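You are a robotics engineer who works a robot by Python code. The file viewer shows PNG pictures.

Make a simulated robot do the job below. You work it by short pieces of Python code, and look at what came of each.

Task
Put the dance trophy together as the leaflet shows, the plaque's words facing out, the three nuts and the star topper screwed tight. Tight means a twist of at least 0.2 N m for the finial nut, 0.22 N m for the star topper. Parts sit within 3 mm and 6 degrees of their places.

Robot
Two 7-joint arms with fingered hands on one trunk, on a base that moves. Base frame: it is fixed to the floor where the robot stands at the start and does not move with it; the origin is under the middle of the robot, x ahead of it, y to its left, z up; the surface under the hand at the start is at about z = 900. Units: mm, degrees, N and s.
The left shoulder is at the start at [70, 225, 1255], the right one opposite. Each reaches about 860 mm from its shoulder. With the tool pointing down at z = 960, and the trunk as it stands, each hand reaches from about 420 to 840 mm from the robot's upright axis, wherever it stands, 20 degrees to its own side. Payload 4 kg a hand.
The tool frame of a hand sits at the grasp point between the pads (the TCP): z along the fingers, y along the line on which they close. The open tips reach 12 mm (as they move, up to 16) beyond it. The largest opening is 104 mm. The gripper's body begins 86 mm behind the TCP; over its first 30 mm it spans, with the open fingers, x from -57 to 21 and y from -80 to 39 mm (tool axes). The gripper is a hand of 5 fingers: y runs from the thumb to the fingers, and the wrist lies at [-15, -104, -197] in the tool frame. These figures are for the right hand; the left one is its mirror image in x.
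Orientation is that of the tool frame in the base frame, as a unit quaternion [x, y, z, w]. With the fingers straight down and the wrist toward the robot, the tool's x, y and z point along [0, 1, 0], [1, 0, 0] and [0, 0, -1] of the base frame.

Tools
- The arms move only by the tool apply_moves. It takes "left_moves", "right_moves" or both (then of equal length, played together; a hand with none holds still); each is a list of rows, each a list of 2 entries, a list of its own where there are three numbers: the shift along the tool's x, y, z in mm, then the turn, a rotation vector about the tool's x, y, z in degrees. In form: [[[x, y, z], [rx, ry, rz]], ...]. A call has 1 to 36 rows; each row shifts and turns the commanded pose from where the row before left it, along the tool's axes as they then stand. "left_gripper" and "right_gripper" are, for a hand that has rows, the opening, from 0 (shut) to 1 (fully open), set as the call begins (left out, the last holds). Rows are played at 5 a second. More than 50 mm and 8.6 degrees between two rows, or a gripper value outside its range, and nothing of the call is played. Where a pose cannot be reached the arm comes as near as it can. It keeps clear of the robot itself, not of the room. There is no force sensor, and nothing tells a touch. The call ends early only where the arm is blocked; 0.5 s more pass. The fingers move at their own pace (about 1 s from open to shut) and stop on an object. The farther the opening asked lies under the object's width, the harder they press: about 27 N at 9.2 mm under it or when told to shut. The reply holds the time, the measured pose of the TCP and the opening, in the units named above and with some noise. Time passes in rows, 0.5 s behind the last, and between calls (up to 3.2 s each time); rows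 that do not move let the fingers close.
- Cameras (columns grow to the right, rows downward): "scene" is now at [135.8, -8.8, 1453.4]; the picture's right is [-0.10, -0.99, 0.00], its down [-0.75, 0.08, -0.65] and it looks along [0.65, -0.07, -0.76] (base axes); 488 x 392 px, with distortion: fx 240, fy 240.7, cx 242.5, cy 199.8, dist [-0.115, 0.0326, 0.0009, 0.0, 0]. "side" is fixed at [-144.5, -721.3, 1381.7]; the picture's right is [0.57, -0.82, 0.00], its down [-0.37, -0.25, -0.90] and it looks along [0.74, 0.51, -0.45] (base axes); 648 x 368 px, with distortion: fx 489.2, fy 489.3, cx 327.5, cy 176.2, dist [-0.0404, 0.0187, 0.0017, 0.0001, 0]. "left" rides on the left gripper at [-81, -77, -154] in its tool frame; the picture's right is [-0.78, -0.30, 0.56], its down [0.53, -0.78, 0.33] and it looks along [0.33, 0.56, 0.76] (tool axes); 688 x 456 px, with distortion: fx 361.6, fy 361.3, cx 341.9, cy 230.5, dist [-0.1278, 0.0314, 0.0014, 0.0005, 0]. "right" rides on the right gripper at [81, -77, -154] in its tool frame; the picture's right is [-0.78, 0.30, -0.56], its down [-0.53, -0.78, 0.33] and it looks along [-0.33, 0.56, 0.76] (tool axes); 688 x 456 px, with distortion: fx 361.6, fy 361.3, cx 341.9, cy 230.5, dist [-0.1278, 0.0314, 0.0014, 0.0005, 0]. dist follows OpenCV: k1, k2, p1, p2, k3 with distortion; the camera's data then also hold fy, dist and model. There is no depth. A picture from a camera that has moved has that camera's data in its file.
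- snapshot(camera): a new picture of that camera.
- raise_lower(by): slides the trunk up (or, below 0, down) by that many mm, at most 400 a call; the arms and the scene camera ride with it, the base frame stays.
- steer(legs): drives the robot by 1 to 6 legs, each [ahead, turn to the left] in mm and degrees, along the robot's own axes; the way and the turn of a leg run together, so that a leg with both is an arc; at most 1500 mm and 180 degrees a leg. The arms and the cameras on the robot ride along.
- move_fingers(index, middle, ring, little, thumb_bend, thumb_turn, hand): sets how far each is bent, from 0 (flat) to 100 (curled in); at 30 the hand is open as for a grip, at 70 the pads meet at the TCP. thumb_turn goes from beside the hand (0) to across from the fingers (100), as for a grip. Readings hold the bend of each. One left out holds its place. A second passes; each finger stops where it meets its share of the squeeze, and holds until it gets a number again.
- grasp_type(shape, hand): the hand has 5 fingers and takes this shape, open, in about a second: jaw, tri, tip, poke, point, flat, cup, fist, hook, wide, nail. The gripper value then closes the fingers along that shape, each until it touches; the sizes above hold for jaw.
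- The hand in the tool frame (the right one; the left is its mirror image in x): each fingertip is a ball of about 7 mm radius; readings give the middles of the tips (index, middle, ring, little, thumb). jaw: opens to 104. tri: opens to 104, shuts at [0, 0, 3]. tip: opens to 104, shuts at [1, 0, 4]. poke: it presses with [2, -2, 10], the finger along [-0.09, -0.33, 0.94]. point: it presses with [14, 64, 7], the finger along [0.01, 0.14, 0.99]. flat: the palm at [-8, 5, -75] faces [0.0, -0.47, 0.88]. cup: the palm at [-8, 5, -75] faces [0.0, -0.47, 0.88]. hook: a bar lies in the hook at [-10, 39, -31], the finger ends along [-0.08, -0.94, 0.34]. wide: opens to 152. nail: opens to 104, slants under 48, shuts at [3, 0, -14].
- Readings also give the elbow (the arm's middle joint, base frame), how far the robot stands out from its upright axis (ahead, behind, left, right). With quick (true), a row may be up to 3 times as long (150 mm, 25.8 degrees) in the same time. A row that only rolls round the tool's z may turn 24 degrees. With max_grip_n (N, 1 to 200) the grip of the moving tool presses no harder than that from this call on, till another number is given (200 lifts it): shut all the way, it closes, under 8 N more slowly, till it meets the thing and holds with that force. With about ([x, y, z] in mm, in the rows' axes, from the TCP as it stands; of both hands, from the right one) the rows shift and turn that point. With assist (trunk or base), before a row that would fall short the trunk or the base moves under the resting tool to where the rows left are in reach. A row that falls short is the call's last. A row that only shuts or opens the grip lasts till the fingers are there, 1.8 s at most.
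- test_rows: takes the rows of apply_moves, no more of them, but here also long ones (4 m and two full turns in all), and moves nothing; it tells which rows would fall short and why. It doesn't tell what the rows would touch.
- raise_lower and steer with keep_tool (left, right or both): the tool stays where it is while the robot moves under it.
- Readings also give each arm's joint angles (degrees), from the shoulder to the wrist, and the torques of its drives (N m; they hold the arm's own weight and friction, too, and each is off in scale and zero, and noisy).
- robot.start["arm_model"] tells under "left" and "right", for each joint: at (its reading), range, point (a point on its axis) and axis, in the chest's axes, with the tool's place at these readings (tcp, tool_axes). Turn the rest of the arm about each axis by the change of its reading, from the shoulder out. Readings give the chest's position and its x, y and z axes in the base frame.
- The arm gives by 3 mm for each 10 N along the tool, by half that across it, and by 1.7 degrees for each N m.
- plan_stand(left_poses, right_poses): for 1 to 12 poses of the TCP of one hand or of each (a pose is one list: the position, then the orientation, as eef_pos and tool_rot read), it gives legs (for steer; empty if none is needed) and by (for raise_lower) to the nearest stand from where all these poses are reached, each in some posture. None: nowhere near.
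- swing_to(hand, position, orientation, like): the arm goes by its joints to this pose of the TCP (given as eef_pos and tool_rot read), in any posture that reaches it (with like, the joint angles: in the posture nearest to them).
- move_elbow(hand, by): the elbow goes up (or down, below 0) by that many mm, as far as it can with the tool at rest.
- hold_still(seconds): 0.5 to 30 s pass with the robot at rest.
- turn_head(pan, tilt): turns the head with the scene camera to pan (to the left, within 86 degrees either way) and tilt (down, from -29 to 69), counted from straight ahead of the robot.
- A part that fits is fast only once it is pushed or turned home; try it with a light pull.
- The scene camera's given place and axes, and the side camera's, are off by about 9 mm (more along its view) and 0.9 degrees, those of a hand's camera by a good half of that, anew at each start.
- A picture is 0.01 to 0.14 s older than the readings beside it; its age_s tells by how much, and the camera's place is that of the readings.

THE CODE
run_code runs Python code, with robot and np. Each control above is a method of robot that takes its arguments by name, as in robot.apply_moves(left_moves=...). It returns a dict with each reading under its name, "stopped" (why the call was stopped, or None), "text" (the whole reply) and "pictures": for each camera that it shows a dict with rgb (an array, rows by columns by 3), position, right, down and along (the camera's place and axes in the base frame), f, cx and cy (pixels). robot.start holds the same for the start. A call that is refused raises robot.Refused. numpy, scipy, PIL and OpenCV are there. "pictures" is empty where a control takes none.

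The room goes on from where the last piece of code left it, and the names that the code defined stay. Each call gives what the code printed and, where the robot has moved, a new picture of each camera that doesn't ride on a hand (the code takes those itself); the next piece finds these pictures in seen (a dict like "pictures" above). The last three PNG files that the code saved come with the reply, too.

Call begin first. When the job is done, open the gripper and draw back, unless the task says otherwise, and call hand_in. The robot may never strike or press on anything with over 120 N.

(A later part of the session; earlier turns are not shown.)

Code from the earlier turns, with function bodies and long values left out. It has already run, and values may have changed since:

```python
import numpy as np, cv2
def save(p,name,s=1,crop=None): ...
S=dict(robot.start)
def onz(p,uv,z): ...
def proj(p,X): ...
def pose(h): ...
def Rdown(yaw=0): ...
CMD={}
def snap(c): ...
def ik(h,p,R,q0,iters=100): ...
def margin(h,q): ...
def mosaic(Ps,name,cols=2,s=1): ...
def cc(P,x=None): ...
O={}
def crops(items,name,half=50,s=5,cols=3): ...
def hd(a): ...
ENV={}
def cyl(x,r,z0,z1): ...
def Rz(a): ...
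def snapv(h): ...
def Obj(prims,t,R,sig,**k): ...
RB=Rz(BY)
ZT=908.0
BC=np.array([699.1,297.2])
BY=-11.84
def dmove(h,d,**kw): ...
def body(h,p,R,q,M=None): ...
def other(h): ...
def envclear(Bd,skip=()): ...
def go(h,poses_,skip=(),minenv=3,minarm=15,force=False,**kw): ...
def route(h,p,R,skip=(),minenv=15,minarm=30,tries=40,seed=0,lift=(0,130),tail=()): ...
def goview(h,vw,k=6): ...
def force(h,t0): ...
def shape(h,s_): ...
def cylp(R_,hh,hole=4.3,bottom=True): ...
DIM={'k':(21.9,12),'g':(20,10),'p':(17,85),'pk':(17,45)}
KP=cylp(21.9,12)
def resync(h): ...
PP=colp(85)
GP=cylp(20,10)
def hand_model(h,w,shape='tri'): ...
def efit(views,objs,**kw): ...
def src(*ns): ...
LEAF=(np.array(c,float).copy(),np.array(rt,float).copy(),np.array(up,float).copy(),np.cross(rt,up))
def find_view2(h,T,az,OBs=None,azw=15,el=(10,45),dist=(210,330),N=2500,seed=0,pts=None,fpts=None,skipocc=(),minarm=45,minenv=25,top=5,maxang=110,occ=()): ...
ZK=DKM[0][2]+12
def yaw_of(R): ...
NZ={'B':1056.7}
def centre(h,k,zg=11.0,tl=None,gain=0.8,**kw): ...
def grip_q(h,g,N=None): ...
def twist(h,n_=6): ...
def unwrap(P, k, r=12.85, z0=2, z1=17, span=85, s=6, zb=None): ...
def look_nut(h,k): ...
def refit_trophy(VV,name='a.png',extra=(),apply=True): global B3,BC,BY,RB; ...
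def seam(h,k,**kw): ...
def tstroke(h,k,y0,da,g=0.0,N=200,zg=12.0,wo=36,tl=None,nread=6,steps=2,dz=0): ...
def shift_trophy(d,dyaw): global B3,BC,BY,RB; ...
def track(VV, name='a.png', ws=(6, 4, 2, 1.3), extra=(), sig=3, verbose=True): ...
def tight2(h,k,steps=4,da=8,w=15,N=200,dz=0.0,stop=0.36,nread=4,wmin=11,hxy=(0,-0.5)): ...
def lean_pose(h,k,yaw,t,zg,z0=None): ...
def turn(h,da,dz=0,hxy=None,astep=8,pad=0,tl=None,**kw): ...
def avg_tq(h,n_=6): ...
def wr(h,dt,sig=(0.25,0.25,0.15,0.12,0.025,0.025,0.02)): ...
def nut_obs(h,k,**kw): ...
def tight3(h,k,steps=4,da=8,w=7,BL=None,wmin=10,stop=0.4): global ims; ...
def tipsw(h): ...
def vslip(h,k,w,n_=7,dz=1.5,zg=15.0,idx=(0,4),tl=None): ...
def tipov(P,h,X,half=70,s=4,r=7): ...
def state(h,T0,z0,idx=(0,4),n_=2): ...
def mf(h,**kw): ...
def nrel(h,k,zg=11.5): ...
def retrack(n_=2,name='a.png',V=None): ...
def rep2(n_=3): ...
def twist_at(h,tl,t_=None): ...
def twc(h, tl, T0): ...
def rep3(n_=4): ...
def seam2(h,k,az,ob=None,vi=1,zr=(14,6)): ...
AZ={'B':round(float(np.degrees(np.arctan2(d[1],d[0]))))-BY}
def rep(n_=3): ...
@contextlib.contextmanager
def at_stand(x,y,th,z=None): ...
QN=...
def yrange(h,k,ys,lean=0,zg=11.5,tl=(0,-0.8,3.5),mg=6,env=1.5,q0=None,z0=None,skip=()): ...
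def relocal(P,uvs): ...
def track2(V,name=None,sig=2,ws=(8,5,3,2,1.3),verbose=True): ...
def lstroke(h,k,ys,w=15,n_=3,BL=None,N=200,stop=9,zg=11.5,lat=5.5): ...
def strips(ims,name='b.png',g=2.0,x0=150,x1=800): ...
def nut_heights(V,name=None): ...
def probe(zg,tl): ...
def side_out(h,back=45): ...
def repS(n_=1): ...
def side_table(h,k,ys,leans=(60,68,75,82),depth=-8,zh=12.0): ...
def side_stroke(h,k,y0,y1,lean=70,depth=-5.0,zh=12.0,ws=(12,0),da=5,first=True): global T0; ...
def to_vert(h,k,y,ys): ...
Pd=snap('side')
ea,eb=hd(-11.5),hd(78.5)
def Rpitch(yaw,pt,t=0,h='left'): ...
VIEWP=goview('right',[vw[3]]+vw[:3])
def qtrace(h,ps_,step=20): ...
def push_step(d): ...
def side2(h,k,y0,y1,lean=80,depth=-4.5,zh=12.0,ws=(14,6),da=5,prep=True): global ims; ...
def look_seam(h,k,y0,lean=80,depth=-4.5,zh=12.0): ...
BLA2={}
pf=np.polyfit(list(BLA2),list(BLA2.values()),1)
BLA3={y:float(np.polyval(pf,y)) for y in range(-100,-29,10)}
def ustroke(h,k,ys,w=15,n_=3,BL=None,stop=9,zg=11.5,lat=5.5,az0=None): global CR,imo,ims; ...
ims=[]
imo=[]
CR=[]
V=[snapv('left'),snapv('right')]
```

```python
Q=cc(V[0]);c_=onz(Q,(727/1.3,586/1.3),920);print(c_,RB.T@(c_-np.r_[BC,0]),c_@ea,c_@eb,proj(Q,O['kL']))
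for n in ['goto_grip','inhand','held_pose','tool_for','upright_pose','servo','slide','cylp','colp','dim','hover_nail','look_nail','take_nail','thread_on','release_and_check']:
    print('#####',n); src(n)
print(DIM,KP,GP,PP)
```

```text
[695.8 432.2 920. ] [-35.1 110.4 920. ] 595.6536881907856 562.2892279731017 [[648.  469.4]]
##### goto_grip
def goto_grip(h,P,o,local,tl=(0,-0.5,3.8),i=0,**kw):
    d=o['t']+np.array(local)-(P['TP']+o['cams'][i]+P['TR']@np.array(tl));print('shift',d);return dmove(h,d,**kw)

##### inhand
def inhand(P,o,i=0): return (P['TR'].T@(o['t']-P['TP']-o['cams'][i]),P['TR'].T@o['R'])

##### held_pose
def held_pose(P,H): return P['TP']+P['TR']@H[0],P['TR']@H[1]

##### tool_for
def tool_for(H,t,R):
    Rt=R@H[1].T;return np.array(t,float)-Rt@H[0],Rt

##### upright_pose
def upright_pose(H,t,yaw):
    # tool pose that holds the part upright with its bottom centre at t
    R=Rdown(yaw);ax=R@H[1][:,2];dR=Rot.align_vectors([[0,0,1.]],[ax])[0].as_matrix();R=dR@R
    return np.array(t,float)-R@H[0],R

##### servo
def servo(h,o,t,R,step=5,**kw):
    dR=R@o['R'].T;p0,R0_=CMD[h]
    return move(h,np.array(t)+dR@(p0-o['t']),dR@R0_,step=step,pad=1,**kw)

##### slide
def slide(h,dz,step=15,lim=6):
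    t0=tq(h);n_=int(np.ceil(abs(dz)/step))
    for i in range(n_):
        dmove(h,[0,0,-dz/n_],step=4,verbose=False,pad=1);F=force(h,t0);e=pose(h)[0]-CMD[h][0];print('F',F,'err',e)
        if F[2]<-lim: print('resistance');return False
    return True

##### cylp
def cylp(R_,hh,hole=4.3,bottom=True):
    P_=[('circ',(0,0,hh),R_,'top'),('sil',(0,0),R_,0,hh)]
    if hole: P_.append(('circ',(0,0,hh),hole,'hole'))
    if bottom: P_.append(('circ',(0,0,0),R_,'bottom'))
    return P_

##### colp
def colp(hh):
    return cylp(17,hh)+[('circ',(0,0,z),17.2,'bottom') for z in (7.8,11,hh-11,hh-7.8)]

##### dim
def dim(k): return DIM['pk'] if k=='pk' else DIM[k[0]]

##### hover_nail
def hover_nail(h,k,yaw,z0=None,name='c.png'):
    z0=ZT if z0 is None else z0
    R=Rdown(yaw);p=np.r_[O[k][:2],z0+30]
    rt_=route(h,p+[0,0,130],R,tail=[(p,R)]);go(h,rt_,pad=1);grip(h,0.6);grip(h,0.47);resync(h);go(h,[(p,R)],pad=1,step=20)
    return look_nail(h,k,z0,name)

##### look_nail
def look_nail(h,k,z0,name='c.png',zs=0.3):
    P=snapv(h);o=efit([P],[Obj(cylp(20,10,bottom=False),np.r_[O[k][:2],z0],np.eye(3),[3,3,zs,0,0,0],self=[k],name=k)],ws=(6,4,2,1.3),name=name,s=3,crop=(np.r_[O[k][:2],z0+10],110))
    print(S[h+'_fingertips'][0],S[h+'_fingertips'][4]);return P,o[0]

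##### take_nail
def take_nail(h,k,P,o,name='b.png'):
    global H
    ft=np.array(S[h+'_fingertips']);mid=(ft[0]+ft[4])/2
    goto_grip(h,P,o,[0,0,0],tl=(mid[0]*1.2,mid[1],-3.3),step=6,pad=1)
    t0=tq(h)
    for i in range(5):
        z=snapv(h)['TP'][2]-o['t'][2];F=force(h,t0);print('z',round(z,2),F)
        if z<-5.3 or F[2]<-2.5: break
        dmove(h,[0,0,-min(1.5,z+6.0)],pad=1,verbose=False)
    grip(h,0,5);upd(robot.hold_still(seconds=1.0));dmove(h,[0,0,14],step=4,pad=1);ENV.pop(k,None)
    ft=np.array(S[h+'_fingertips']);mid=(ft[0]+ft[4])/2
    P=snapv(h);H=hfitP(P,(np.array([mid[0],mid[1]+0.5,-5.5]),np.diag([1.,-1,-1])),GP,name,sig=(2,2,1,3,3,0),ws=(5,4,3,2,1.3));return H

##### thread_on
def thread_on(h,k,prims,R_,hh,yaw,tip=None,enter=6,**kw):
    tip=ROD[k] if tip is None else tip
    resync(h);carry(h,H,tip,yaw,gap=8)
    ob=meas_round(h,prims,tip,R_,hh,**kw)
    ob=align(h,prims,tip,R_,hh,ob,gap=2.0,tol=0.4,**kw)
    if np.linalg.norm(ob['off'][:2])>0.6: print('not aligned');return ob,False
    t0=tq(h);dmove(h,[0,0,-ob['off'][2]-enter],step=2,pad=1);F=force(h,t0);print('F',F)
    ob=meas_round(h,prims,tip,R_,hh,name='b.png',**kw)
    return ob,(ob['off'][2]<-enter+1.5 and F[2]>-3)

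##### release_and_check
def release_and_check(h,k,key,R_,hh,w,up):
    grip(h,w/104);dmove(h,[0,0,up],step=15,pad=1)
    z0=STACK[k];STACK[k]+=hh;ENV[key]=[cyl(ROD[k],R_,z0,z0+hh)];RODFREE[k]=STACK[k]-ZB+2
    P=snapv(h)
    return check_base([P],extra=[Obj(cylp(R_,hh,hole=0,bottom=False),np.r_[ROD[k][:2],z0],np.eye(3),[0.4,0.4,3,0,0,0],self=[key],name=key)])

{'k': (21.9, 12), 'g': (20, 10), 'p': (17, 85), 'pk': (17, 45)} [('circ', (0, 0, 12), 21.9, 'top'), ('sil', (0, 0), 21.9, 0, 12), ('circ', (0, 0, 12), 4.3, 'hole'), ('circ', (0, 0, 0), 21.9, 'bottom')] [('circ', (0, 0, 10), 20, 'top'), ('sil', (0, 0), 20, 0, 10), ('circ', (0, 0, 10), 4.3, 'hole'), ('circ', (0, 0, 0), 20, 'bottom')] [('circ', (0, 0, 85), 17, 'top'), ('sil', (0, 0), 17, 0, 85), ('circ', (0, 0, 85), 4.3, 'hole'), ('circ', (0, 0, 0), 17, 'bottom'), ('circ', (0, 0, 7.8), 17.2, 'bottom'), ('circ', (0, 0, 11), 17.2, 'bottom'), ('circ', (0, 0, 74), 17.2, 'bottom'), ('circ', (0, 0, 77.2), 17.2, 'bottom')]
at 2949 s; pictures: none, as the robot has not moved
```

```python
O['kL']=np.array([695.8,432.2,920]);ENV['kL']=[cyl(O['kL'],22,908,920)]
resync('left');R0=CMD['left'][1]
go('left',[(CMD['left'][0]+[20,70,30],R0),(np.array([740,470,1130.]),Rdown(-40))],pad=1)
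resync('left')
vw=find_view2('left',O['kL'],150,azw=30,el=(12,40),dist=(170,260),N=4000,fpts=[O['kL']+[30,-30,30],O['kL']+[-30,20,-12]],skipocc=('kL','mat'),minenv=25)
```

```text
path (17.8, 'nA') 86 left at [ 743.   470.9 1129.5] err [ 3.   0.9 -0.5] [0.2 0.1 0.1] w 37.5 t 2951.9
[755.4 503.2 970.3] {'D': 172, 'az': 150, 'el': 32, 'env': 61, 'arm': 176, 'mg': 45, 'occ': 0.0, 'ang': 42}
[760.9 520.4 981.3] {'D': 173, 'az': 149, 'el': 37, 'env': 83, 'arm': 186, 'mg': 43, 'occ': 0.0, 'ang': 42}
[744.9 530.  932.7] {'D': 172, 'az': 147, 'el': 18, 'env': 50, 'arm': 216, 'mg': 51, 'occ': 0.0, 'ang': 43}
[730.7 558.1 911.2] {'D': 173, 'az': 150, 'el': 12, 'env': 36, 'arm': 261, 'mg': 51, 'occ': 0.0, 'ang': 50}
[722.6 552.6 906.7] {'D': 173, 'az': 152, 'el': 20, 'env': 56, 'arm': 260, 'mg': 47, 'occ': 0.0, 'ang': 45}
at 2952 s; pictures: scene, side
```

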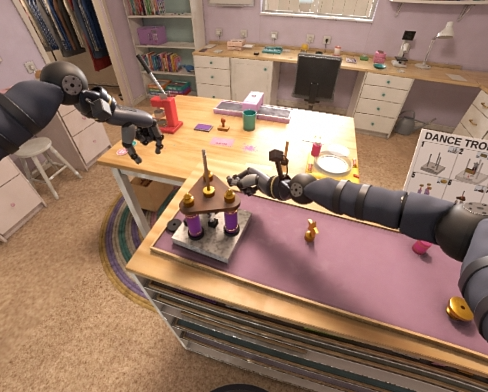

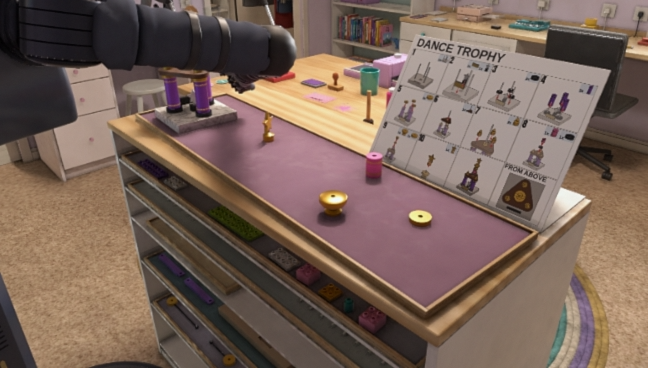

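```python
goview('left',vw[:1]);resync('left')
P=snapv('left');save(P,'a.png',2.2)
Q=cc(P);print(proj(Q,O['kL']))
```

```text
{'D': 172, 'az': 150, 'el': 32, 'env': 61, 'arm': 176, 'mg': 45, 'occ': 0.0, 'ang': 42}
path (61.4, 'table') 168 left at [754.6 501.1 969.9] err [-0.8 -2.1 -0.4] [ 0.1 -0.1 -0.6] w 37.6 t 2953.8
[[525.9 188.2]]
at 2954 s; pictures: scene, side, a.png
```

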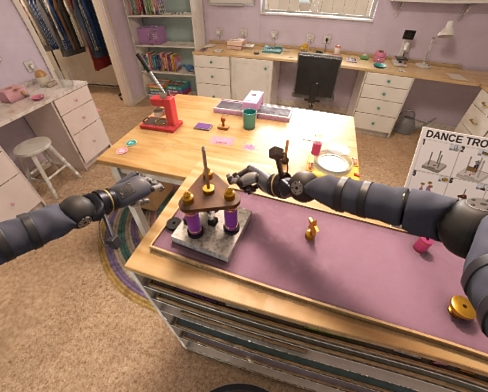

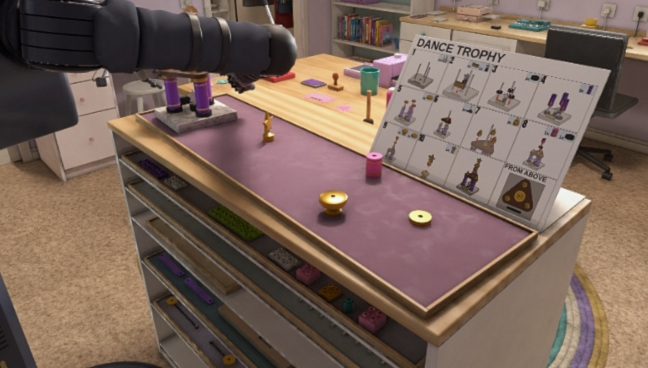

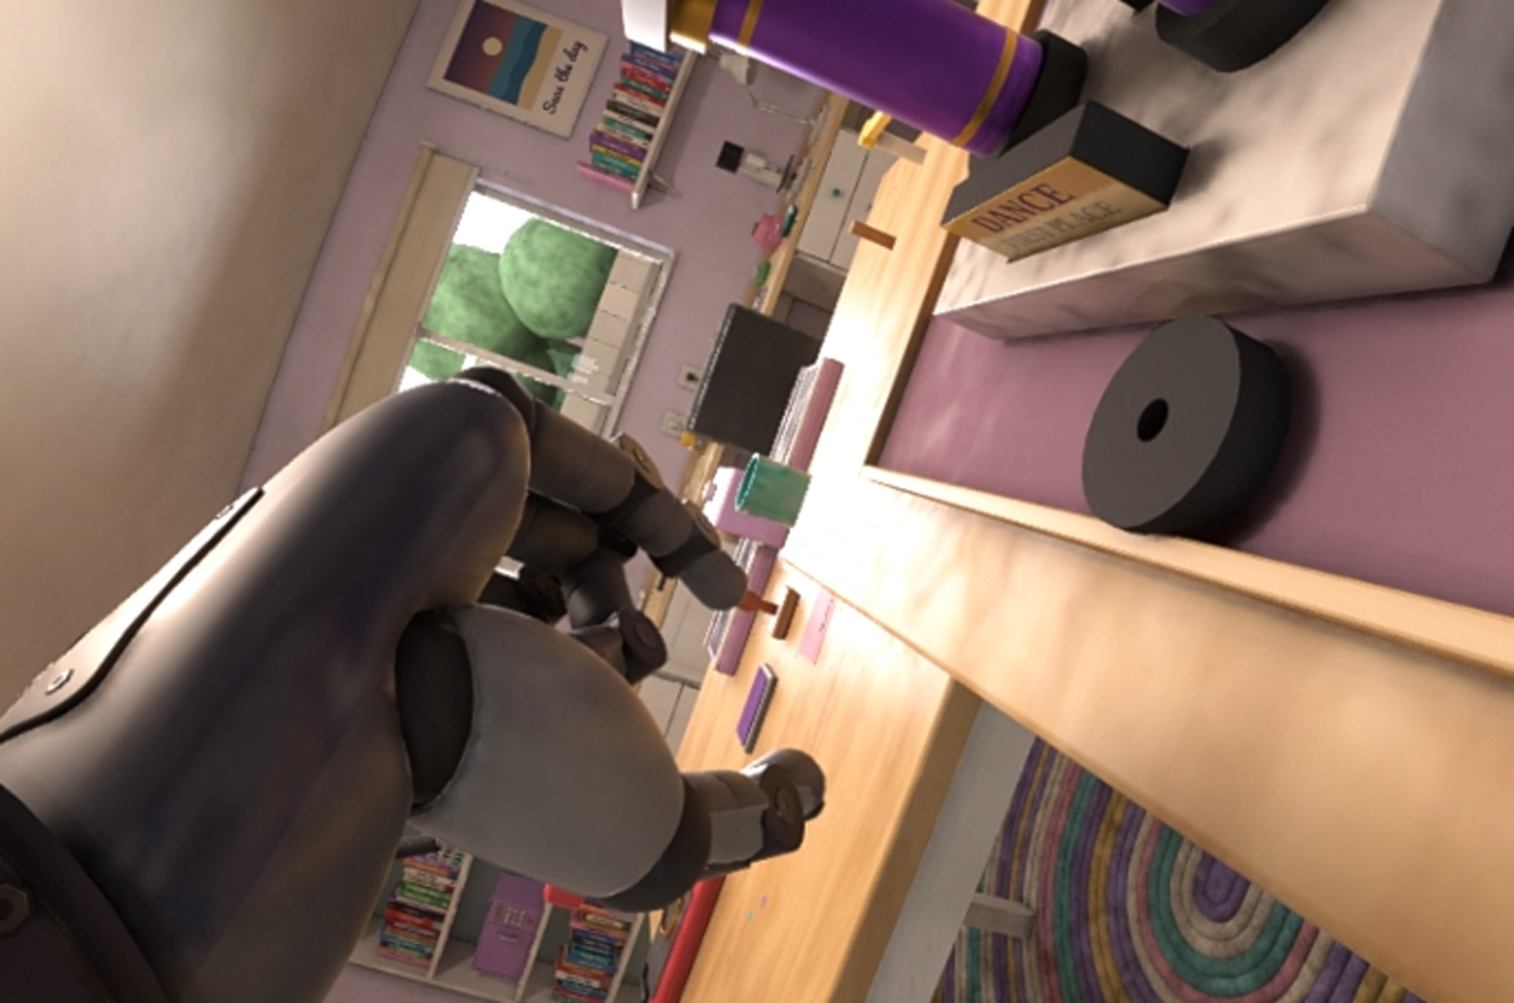

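```python
P0=robot.start['pictures']['side'];P1=snap('side')
mosaic([P0,Pd,P1],'a.png',1,s=2)
print(robot.start['pictures'].keys())
```

```text
dict_keys(['scene', 'right', 'left', 'side'])
at 2954 s; pictures: none, as the robot has not moved
```

View a.png

```text
The path a.png is not an absolute path, it should start with `/`. Maybe you meant /a.png?
```

```python
import os;print(os.getcwd())
mosaic([P0,Pd,P1],'b.png',1,s=2)
save(P0,'c.png',2.6)
```

```text
/workdir/runs/start0
at 2954 s; pictures: c.png
```

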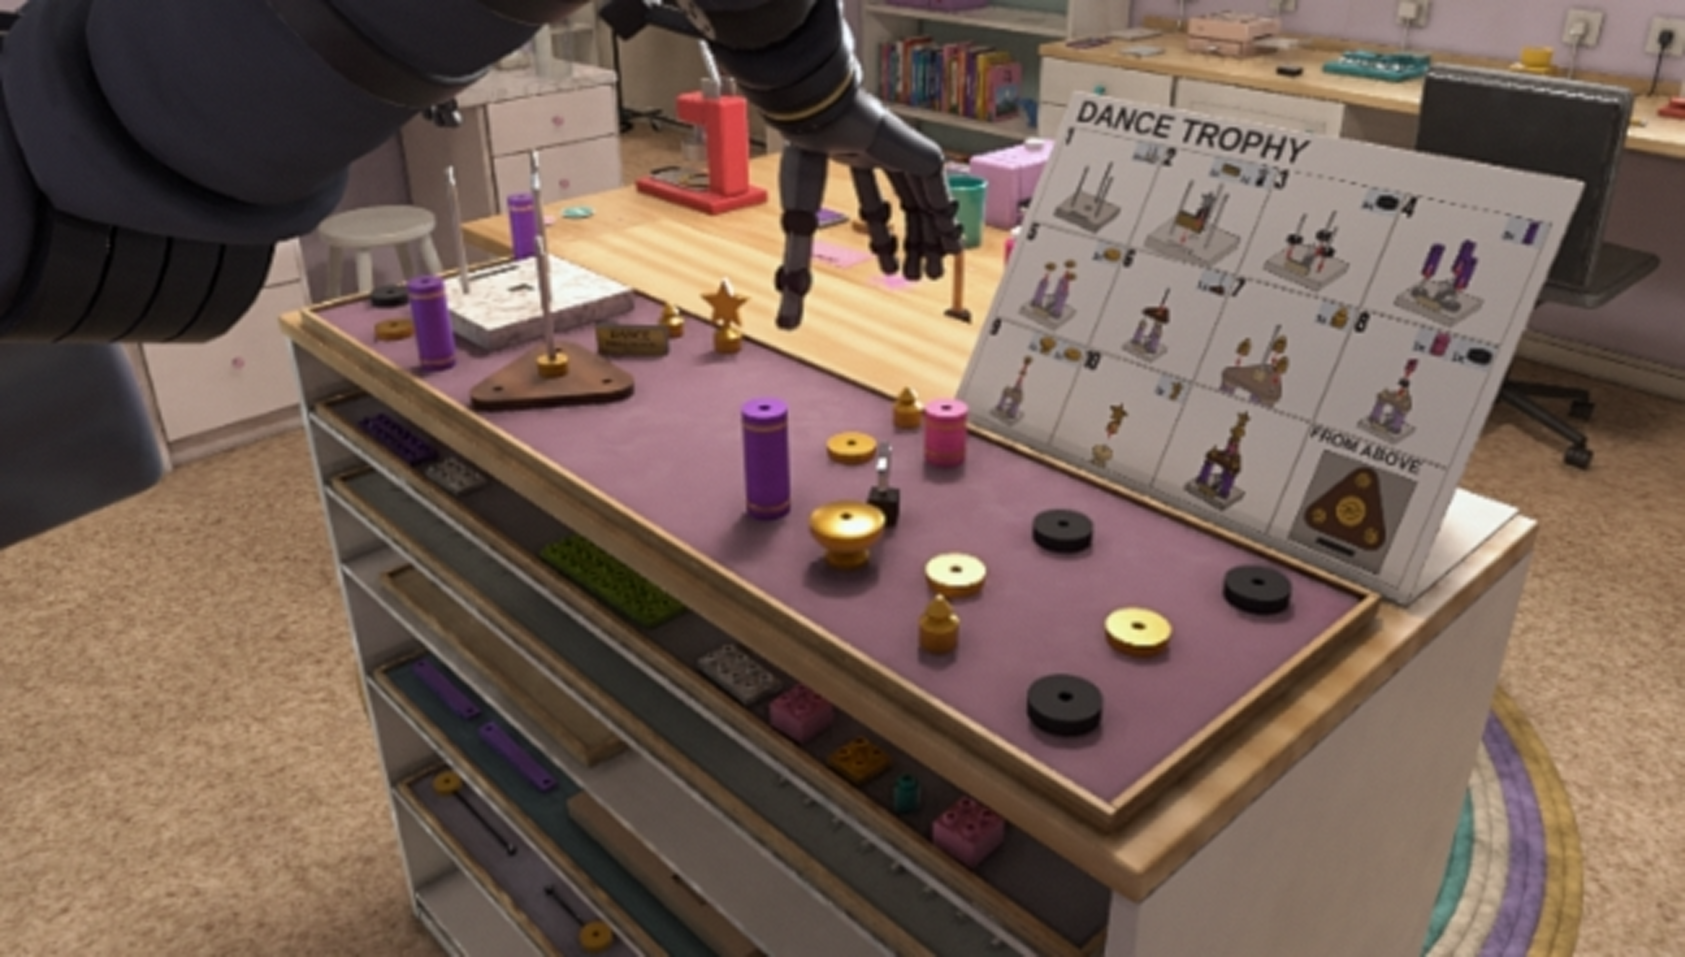

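```python
def cr(P,x0,y0,x1,y1,s): return cv2.resize(P['rgb'][y0:y1,x0:x1],None,fx=s,fy=s,interpolation=cv2.INTER_CUBIC)
mosaic([cr(P,100,80,260,160,4) for P in (P0,Pd,P1)],'a.png',3)
mosaic([cr(P,400,170,600,345,3) for P in (P0,Pd,P1)],'b.png',3)
mosaic([cr(P,340,30,500,200,4) for P in (P0,Pd,P1)],'c.png',3)
```

```text
at 2954 s; pictures: a.png, b.png, c.png
```

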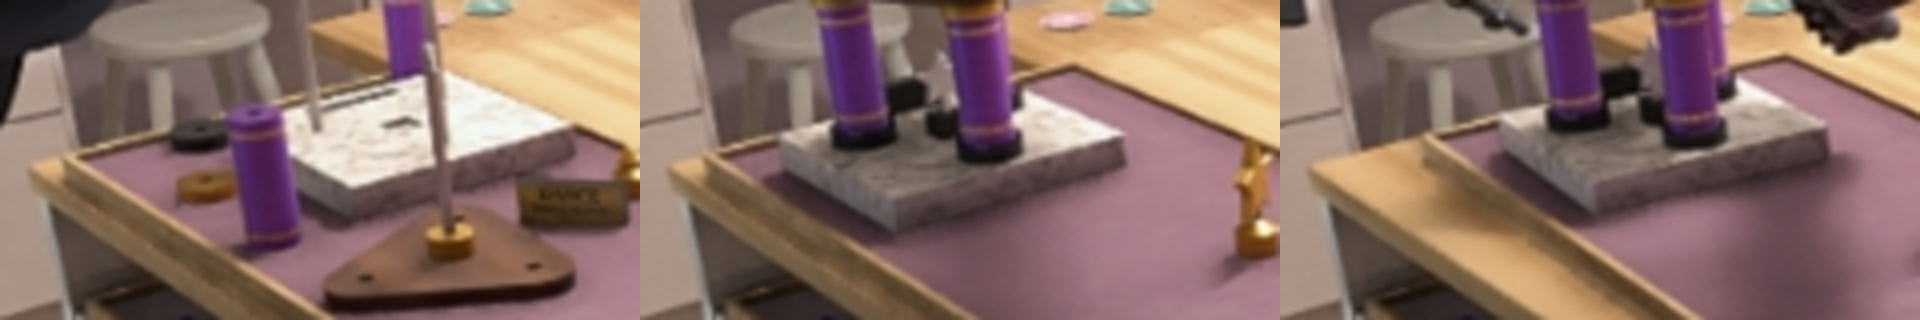

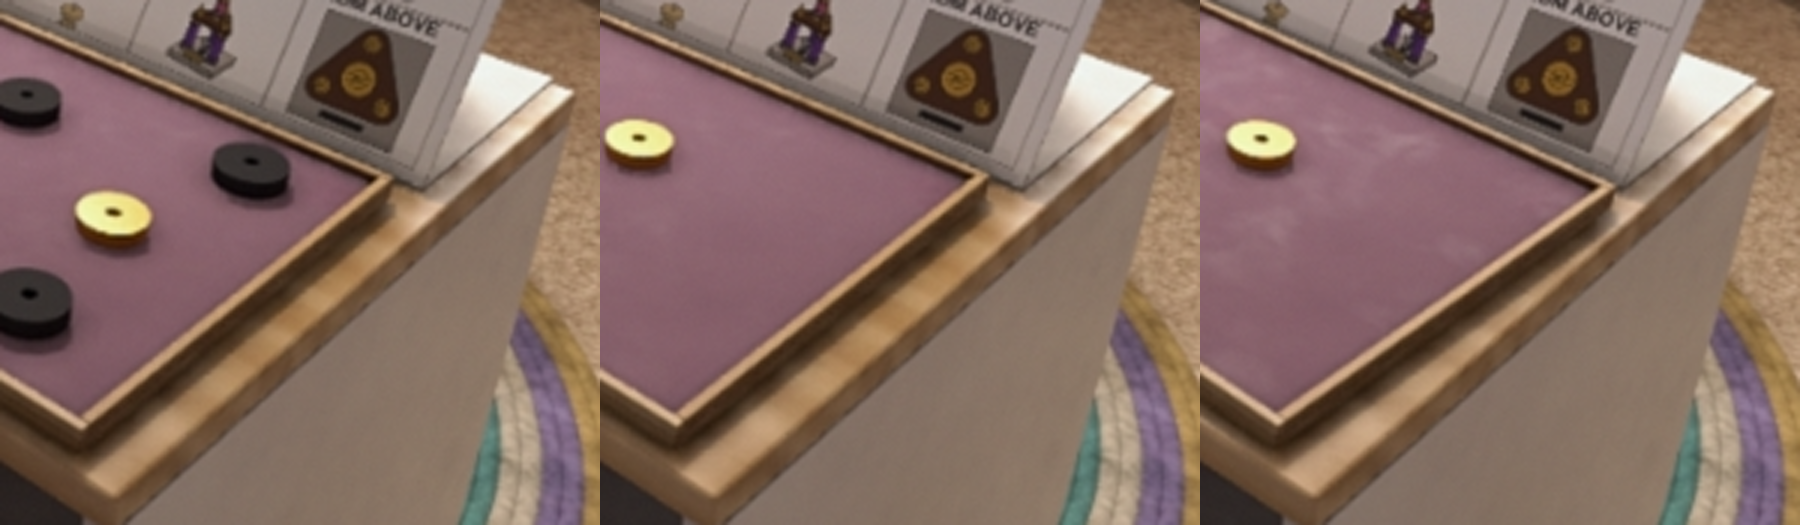

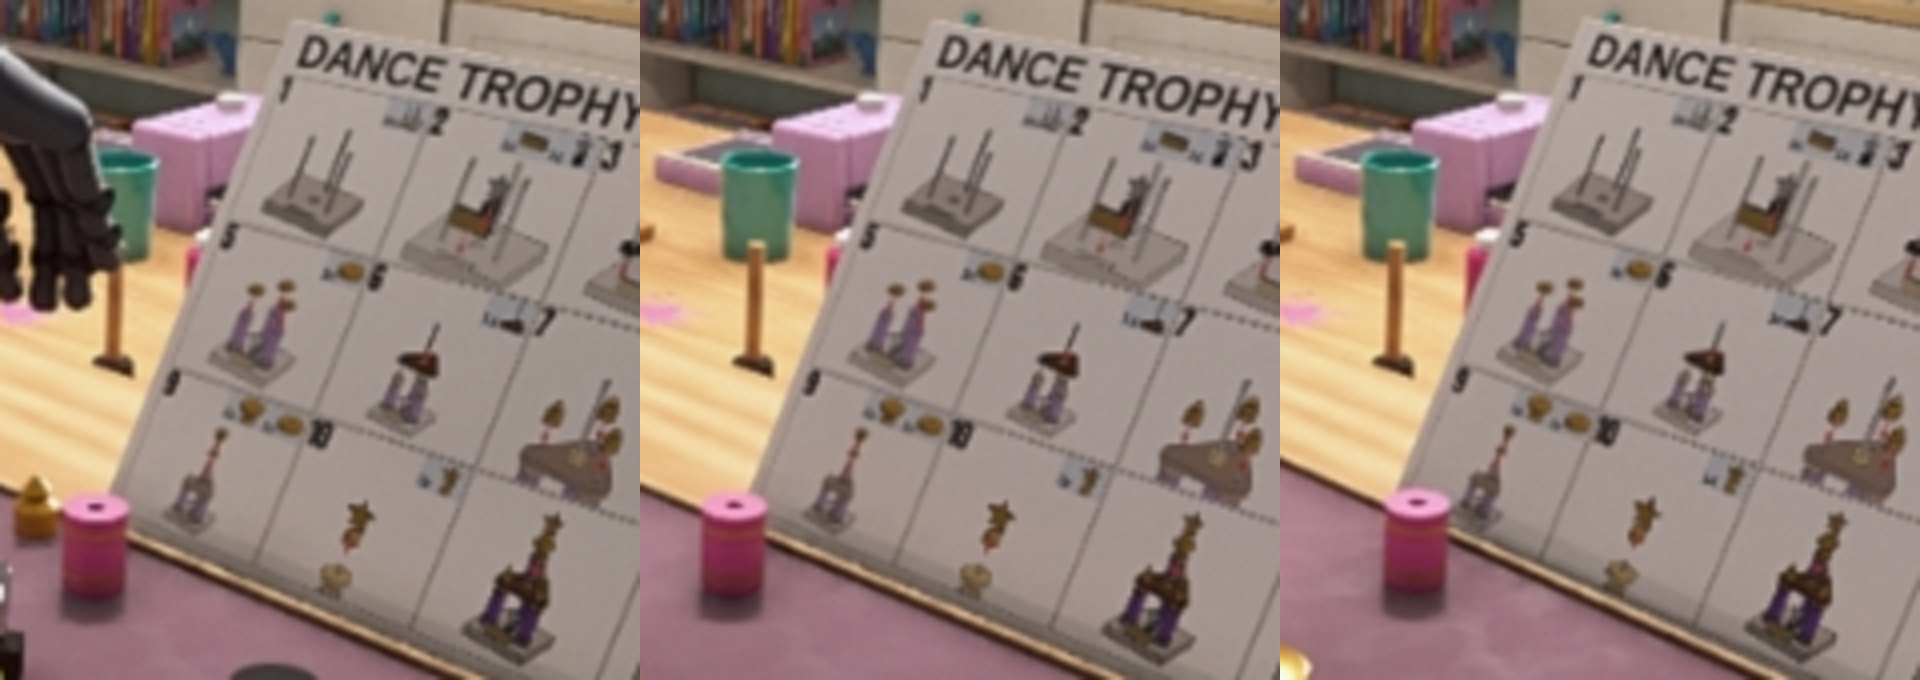

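```python
def ab(p): return np.array([p@ea,p@eb])
pts0={'NL':(100+65/4,80+156/4),'NR':(400+82/3,170+425/3),'FR':(400+390/3,170+178/3)}
pts1={'NL':(100+(1424-1280)/4,80+136/4),'NR':(400+(1276-1200)/3,170+423/3),'FR':(400+(1614-1200)/3,170+187/3)}
for k in pts0:
    a0=onz(P0,pts0[k],917);a1=onz(P1,pts1[k],917);print(k,ab(a0),ab(a1),ab(a1-a0))
Q=cc(P)
for uv in [(862/2.2,466/2.2),(1100/2.2,532/2.2),(1500/2.2,668/2.2)]: print(ab(onz(Q,uv,917)))
for uv in [(780/2.2,560/2.2),(950/2.2,675/2.2),(1400/2.2,985/2.2)]: print('table',ab(onz(Q,uv,900)))
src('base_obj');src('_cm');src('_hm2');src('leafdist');print(LEAF)
```

```text
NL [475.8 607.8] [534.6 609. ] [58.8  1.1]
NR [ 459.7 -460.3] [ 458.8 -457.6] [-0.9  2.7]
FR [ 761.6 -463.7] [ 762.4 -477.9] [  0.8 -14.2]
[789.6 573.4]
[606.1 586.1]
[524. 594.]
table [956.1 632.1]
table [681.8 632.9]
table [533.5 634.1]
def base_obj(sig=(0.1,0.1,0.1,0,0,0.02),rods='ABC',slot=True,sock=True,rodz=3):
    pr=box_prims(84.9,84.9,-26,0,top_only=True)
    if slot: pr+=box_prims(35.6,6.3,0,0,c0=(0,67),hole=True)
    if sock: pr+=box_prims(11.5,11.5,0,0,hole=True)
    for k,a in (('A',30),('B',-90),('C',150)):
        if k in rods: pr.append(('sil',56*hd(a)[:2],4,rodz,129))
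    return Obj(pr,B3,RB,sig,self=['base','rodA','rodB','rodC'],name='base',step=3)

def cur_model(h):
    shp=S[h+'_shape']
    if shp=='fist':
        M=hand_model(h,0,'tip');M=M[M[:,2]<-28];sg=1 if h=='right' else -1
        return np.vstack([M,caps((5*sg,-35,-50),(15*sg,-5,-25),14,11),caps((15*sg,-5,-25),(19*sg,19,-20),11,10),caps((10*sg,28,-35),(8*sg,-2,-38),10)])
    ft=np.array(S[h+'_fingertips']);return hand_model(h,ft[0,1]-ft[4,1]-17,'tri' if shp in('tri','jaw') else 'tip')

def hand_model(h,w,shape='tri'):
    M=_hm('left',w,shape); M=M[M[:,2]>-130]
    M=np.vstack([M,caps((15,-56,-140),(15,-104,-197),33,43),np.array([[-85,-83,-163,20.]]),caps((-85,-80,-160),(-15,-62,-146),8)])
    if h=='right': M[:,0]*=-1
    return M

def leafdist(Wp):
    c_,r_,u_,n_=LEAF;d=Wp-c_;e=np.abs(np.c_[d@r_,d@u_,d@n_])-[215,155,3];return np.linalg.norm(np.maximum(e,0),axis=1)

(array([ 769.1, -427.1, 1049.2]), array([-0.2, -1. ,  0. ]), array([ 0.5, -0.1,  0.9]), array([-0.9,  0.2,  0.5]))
at 2954 s; pictures: none, as the robot has not moved
```

```python
def xy(a,b,z=0): return a*ea+b*eb+[0,0,z]
MAT0=[tuple(x) for x in ENV['mat']];PIV=xy(443,-470)
def set_tray(ang,d=(0,0)):
    R2=Rz(ang)[:2,:2];f=lambda c_:R2@(np.array(c_)-PIV[:2])+PIV[:2]+np.array(d)
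    ENV['mat']=[(t,f(c_),(r_[0]+ang,r_[1],r_[2]),z0,z1) for t,c_,r_,z0,z1 in MAT0]
    t,c_,r_,z0,z1=MAT0[0];ENV['rimL']=[('b',f(c_+eb[:2]*532),(r_[0]+ang,151.5,4.5),890,917.),('b',f(c_-ea[:2]*148),(r_[0]+ang,4.5,535),890,917.)]
set_tray(-3.1);print([ab(np.r_[x[1],0]) for x in ENV['mat']+ENV['rimL']])
Mj=hand_model('left',40,'tri')
for b in (530,545):
  for yaw in (-15,-25):
    for pt in (-8,-14):
      for t in (0,8):
        R=Rpitch(yaw,pt,t);p=xy(802.6+8,b,910.5)-R@[-6,28,3.5];q,ok=ik('left',p,R,QN['left'],60);q2,ok2=ik('left',p-ea*60,R,q,60)
        Bd=body('left',p,R,q,Mj);print(b,yaw,pt,t,ok,ok2,round(margin('left',q).min()),round(margin('left',q2).min()),envclear(Bd,('table','mat','rimL')),'thumb z',round((p+R@[0,-28,2.5])[2],1),'ring z',round((p+R@[28,29,0])[2],1))
```

```text
[array([625.1,  52.9]), array([771.9,  45. ]), array([653.8, 584.1]), array([477.3,  60.9])]
530 -15 -8 0 True True 39 49 (22.935021912278188, 'nA') thumb z 919.3 ring z 913.8
530 -15 -8 8 True True 35 53 (26.770722524873527, 'nA') thumb z 918.4 ring z 909.1
530 -15 -14 0 True True 23 50 (34.17557421961664, 'base') thumb z 925.0 ring z 913.7
530 -15 -14 8 True True 14 51 (34.79807748461451, 'base') thumb z 924.2 ring z 909.0
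530 -25 -8 0 True True 33 51 (9.673721884832798, 'nA') thumb z 919.3 ring z 913.8
530 -25 -8 8 True True 22 54 (25.248595100003527, 'nA') thumb z 918.4 ring z 909.1
530 -25 -14 0 True True 9 50 (30.139671272486098, 'nA') thumb z 925.0 ring z 913.7
530 -25 -14 8 False True 22 49 (41.79286899153968, 'base') thumb z 924.2 ring z 909.0
545 -15 -8 0 True True 38 50 (20.645488196650355, 'nA') thumb z 919.3 ring z 913.8
545 -15 -8 8 True True 32 53 (30.79544134918585, 'nA') thumb z 918.4 ring z 909.1
545 -15 -14 0 True True 20 51 (41.17545984028579, 'base') thumb z 925.0 ring z 913.7
545 -15 -14 8 False True 5 52 (42.33562237644878, 'base') thumb z 924.2 ring z 909.0
545 -25 -8 0 True True 31 52 (12.934966047425974, 'nA') thumb z 919.3 ring z 913.8
545 -25 -8 8 True True 17 55 (33.36568366292957, 'nA') thumb z 918.4 ring z 909.1
545 -25 -14 0 False True 9 50 (31.208955708769288, 'nA') thumb z 925.0 ring z 913.7
545 -25 -14 8 False True 20 47 (48.79486266676379, 'nA') thumb z 924.2 ring z 909.0
at 2954 s; pictures: none, as the robot has not moved
```

```python
Rr=Rpitch(-15,-9,4);pr_=xy(802.6+8+8,530,910.5)-Rr@[-6,28,3.5]
resync('left');go('left',[(CMD['left'][0]+[10,10,70],CMD['left'][1])],pad=1)
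shape('left','tri');grip_q('left',40/104,200);resync('left');print(S['left_fingertips'])
go('left',route('left',pr_+[0,0,45],Rr),pad=1);resync('left')
P=snapv('left');Q=cc(P);im=P['rgb'].copy()
def line3(im,Q,p0,p1,col=(0,255,0),n_=40):
    for u,v in proj(Q,np.linspace(p0,p1,n_)):
        if 0<=u<688 and 0<=v<456: cv2.circle(im,(int(round(u*4)),int(round(v*4))),2,col,-1,shift=2)
def tray_ov(P,name,s=2.2):
    Q=cc(P);im=P['rgb'].copy();t,c_,r_,z0,z1=ENV['mat'][0];u_,v_=hd(r_[0]),hd(r_[0]+90);c_=np.r_[c_,917]
    cs=[c_+u_*151.5*i+v_*535*j for i,j in ((-1,-1),(1,-1),(1,1),(-1,1))]
    for i in range(4): line3(im,Q,cs[i],cs[(i+1)%4],n_=120 if i%2 else 40)
    save(im,name,s)
tray_ov(P,'a.png')
```

```text
path (82.6, 'table') 176 left at [ 763.8  511.3 1041.2] err [-0.3  0.3  0.5] [0.1 0.1 0. ] w 37.6 t 2954.9
[[-9.3, 27.4, 3.7], [10.0, 27.7, 4.4], [24.6, -7.1, -54.7], [36.1, -9.4, -61.9], [0.2, -27.5, 3.4]]
path (28.9, 'rodD') 94 left at [883.7 370.1 962.4] err [ 0.5  0.9 -0.5] [ 0.  -0.2  0.3] w 40.2 t 2960.6
at 2961 s; pictures: scene, side, a.png
```

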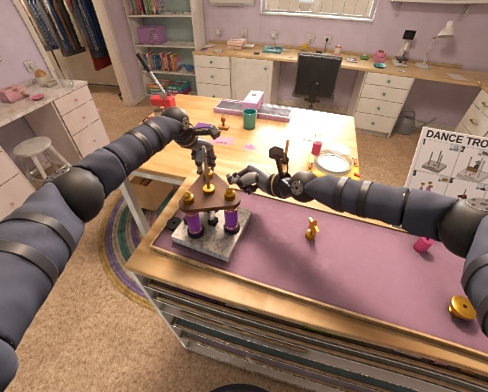

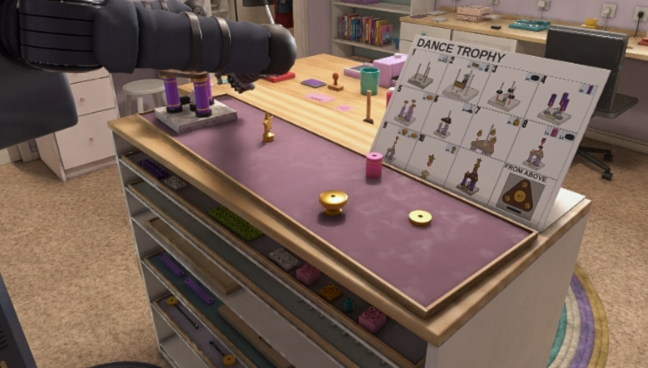

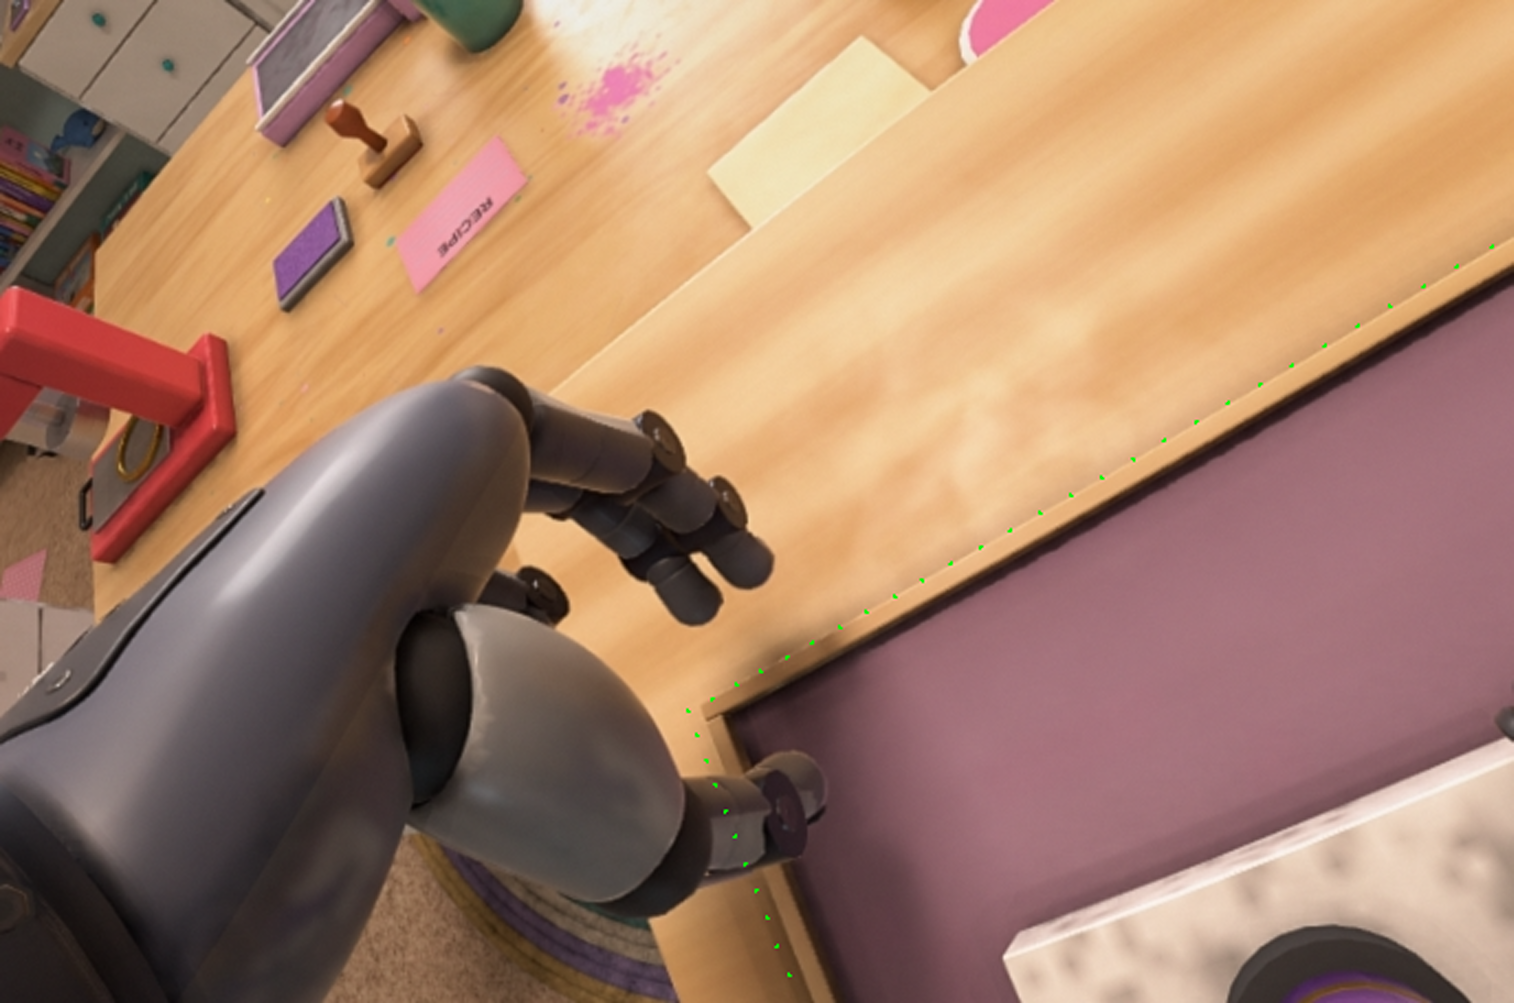

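```python
resync('right');go('right',route('right',*VIEWP),pad=1);resync('right');resync('left')
go('left',[(pr_,Rr)],pad=1,step=12,minenv=0.3);T0=avg_tq('left',3)[0];print(tipsw('left'))
def pull_step(d,fr=0.9):
    b0=BC.copy();dmove('left',d,step=4,verbose=False)
    shift_trophy(d[:2]*fr,0);V=[snapv('right')];track(V,name='a.png',sig=3,verbose=False,ws=(8,6,4,2,1.3))
    ft=tipsw('left');F=force('left',T0);print('  moved',ab(np.r_[BC-b0,0]),'F',F,'tips ab',ab(ft[0]),ft[0][2].round(1),ft[4][2].round(1),S['left_gripper_width']);return np.linalg.norm(F)
B00=BC.copy()
pull_step(-ea*9,0);pull_step(-ea*6,0.2);pull_step(-ea*6,0.4)
```

```text
path (23.6, 'deck') 103 right at [ 686.4  150.3 1038.7] err [ 1.4 -0.3  0.4] [ 0.3 -0.2  0.2] w 96.1 t 2962.5
path (1.6, 'table') 172 left at [884.  369.1 917.3] err [ 0.8 -0.1 -0.6] [ 0.  -0.2  0.3] w 40.2 t 2963.7
[[907.3 353.4 910.2]
 [912.2 372.  908.1]
 [891.8 397.  972.2]
 [894.  408.4 977.4]
 [857.2 376.4 918.3]]
trophy at [697.  316.5] -17.05 deck rel [-0.8 -0.2]
  moved [-0.   0.1] F [-1.9 -0.3 -0.4] tips ab [810.5 526.9] 910.2 919.0 41.0
trophy at [697.1 317.4] -17.11 deck rel [-0.7 -0.2]
  moved [-0.1  0.9] F [-7.8  1.  -0.3] tips ab [808.2 527.3] 910.7 918.8 43.5
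trophy at [695.1 317.5] -17.03 deck rel [-0.8 -0.2]
  moved [-1.9 -0.3] F [-16.1   2.8   0.8] tips ab [806.6 528.2] 910.2 920.0 43.2
at 2968 s; pictures: scene, side, a.png
```

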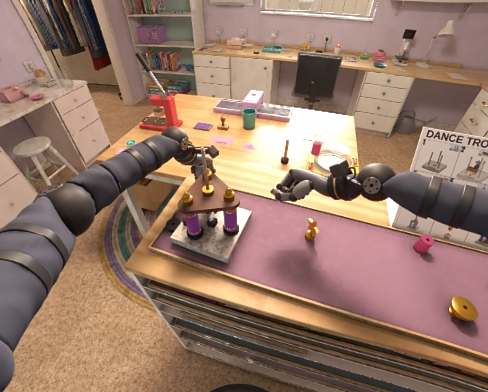

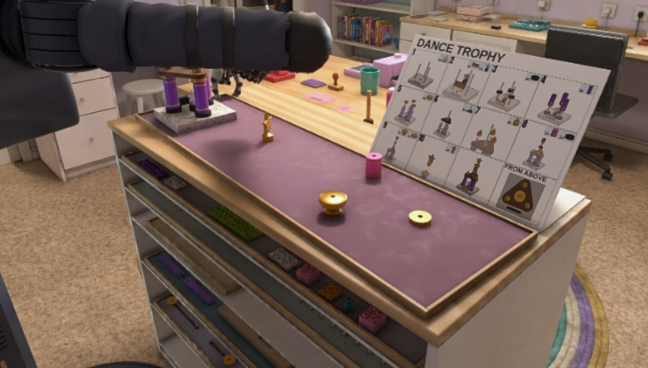

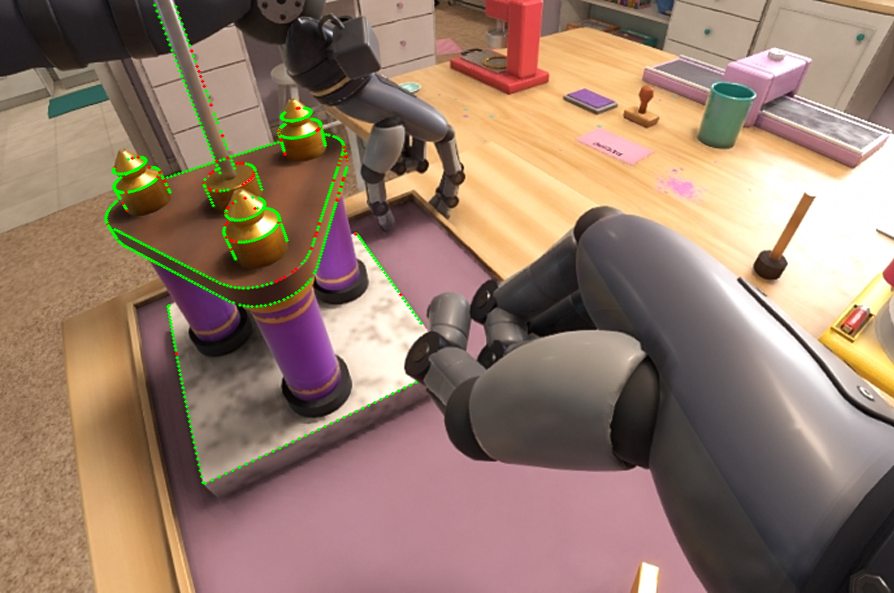

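```python
for i in range(9):
    rem=51.5+(BC-B00)@ea[:2]
    if rem<2: break
    F=pull_step(-ea*min(8,rem),0.85);ec=envclear(body('left',*pose('left'),S['left_joint angles']),('table','mat','rimL'));print('   ',ec)
    if F>30 or ec[0]<8: break
```

```text
trophy at [682.5 319.6] -16.22 deck rel [ 5.4 -2.5]
  moved [-12.8  -0.5] F [-13.    1.1   1.6] tips ab [793.5 529. ] 911.0 919.3 39.5
    (25.98441625896394, 'nA')
trophy at [677.2 320.2] -15.88 deck rel [-0.7 -0.1]
  moved [-5.3 -0.4] F [-14.9   0.7   1.2] tips ab [785.3 529.9] 909.0 917.8 40.5
    (21.276325672077547, 'nA')
trophy at [670.3 320.9] -15.48 deck rel [-0.8 -0. ]
  moved [-6.9 -0.7] F [-14.5   1.    1.2] tips ab [779.2 529.4] 910.7 919.5 40.5
    (22.702963882785944, 'nA')
trophy at [663.7 321.4] -15.08 deck rel [-0.8 -0.1]
  moved [-6.5 -0.8] F [-15.2   0.9   0.9] tips ab [770.4 530.4] 910.7 919.2 40.3
    (20.71897620377853, 'nA')
trophy at [656.3 322.2] -14.58 deck rel [-0.8 -0.1]
  moved [-7.4 -0.6] F [-14.2   0.9   1.3] tips ab [762.6 530.5] 911.6 920.2 40.1
    (21.12661029978029, 'nA')
trophy at [648.5 322.6] -14.12 deck rel [-0.9 -0.2]
  moved [-7.8 -1.2] F [-14.    0.2   1.4] tips ab [753.8 530.2] 911.1 919.7 40.5
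    (20.500255411546547, 'nA')
trophy at [647.3 322.7] -14.04 deck rel [-0.9 -0.2]
  moved [-1.2 -0.1] F [-15.    0.7   0.9] tips ab [752.2 529.5] 911.9 919.8 40.2
    (19.122675705965605, 'nA')
at 2973 s; pictures: scene, side, a.png
```

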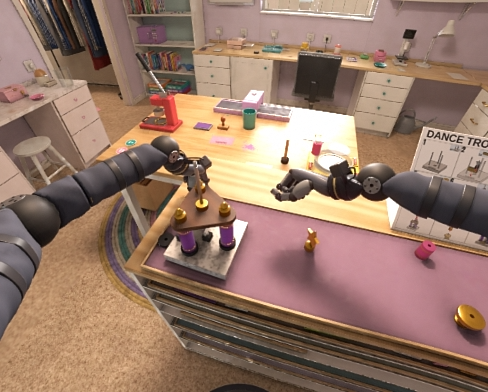

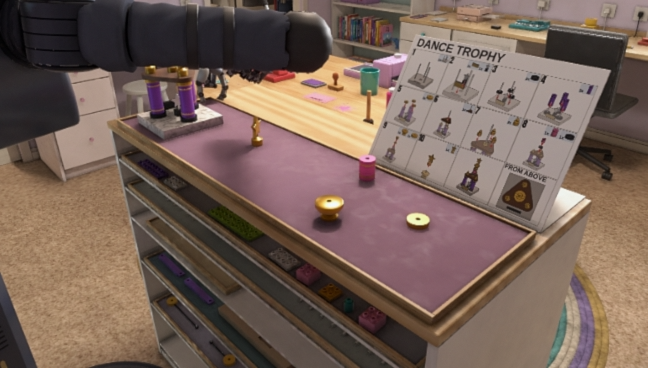

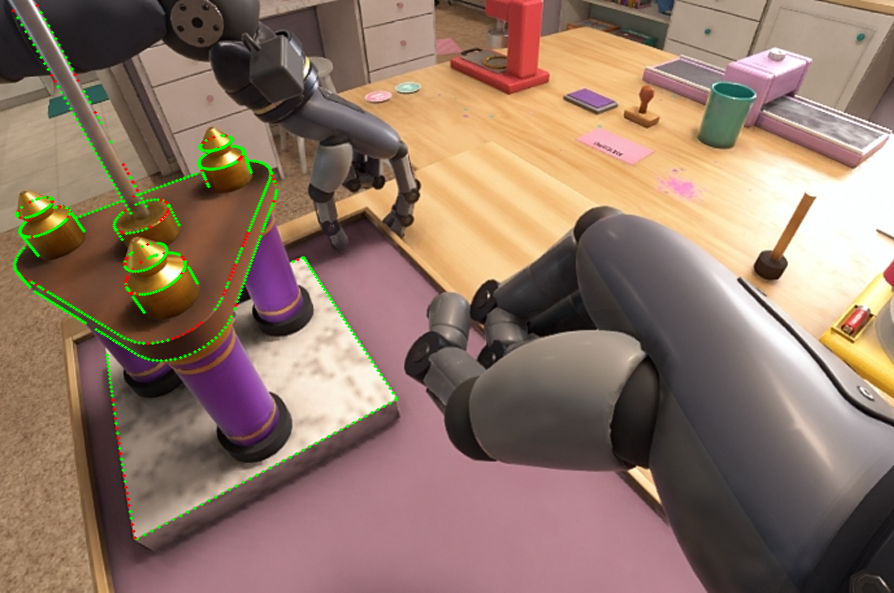

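```python
dmove('left',ea*14,step=5,pad=1);resync('left');dmove('left',[0,0,25],pad=1,step=10)
P2=snap('side');mosaic([cr(P_,100,80,260,160,4) for P_ in (P0,P2)],'a.png',2);mosaic([cr(P_,400,170,600,345,3) for P_ in (P0,P2)],'b.png',2)
set_tray(0,(-eb*20)[:2]);P=snapv('left');tray_ov(P,'c.png')
```

```text
left at [827.5 381.5 919.4] err [0.9 0.8 1.5] [ 0.3 -0.1 -0.1] w 37.4 t 2974.6
left at [826.2 381.5 943.5] err [-0.4 -0.3 -1.7] [0.1 0.1 0. ] w 40.3 t 2975.9
at 2976 s; pictures: scene, side, a.png, b.png, c.png
```

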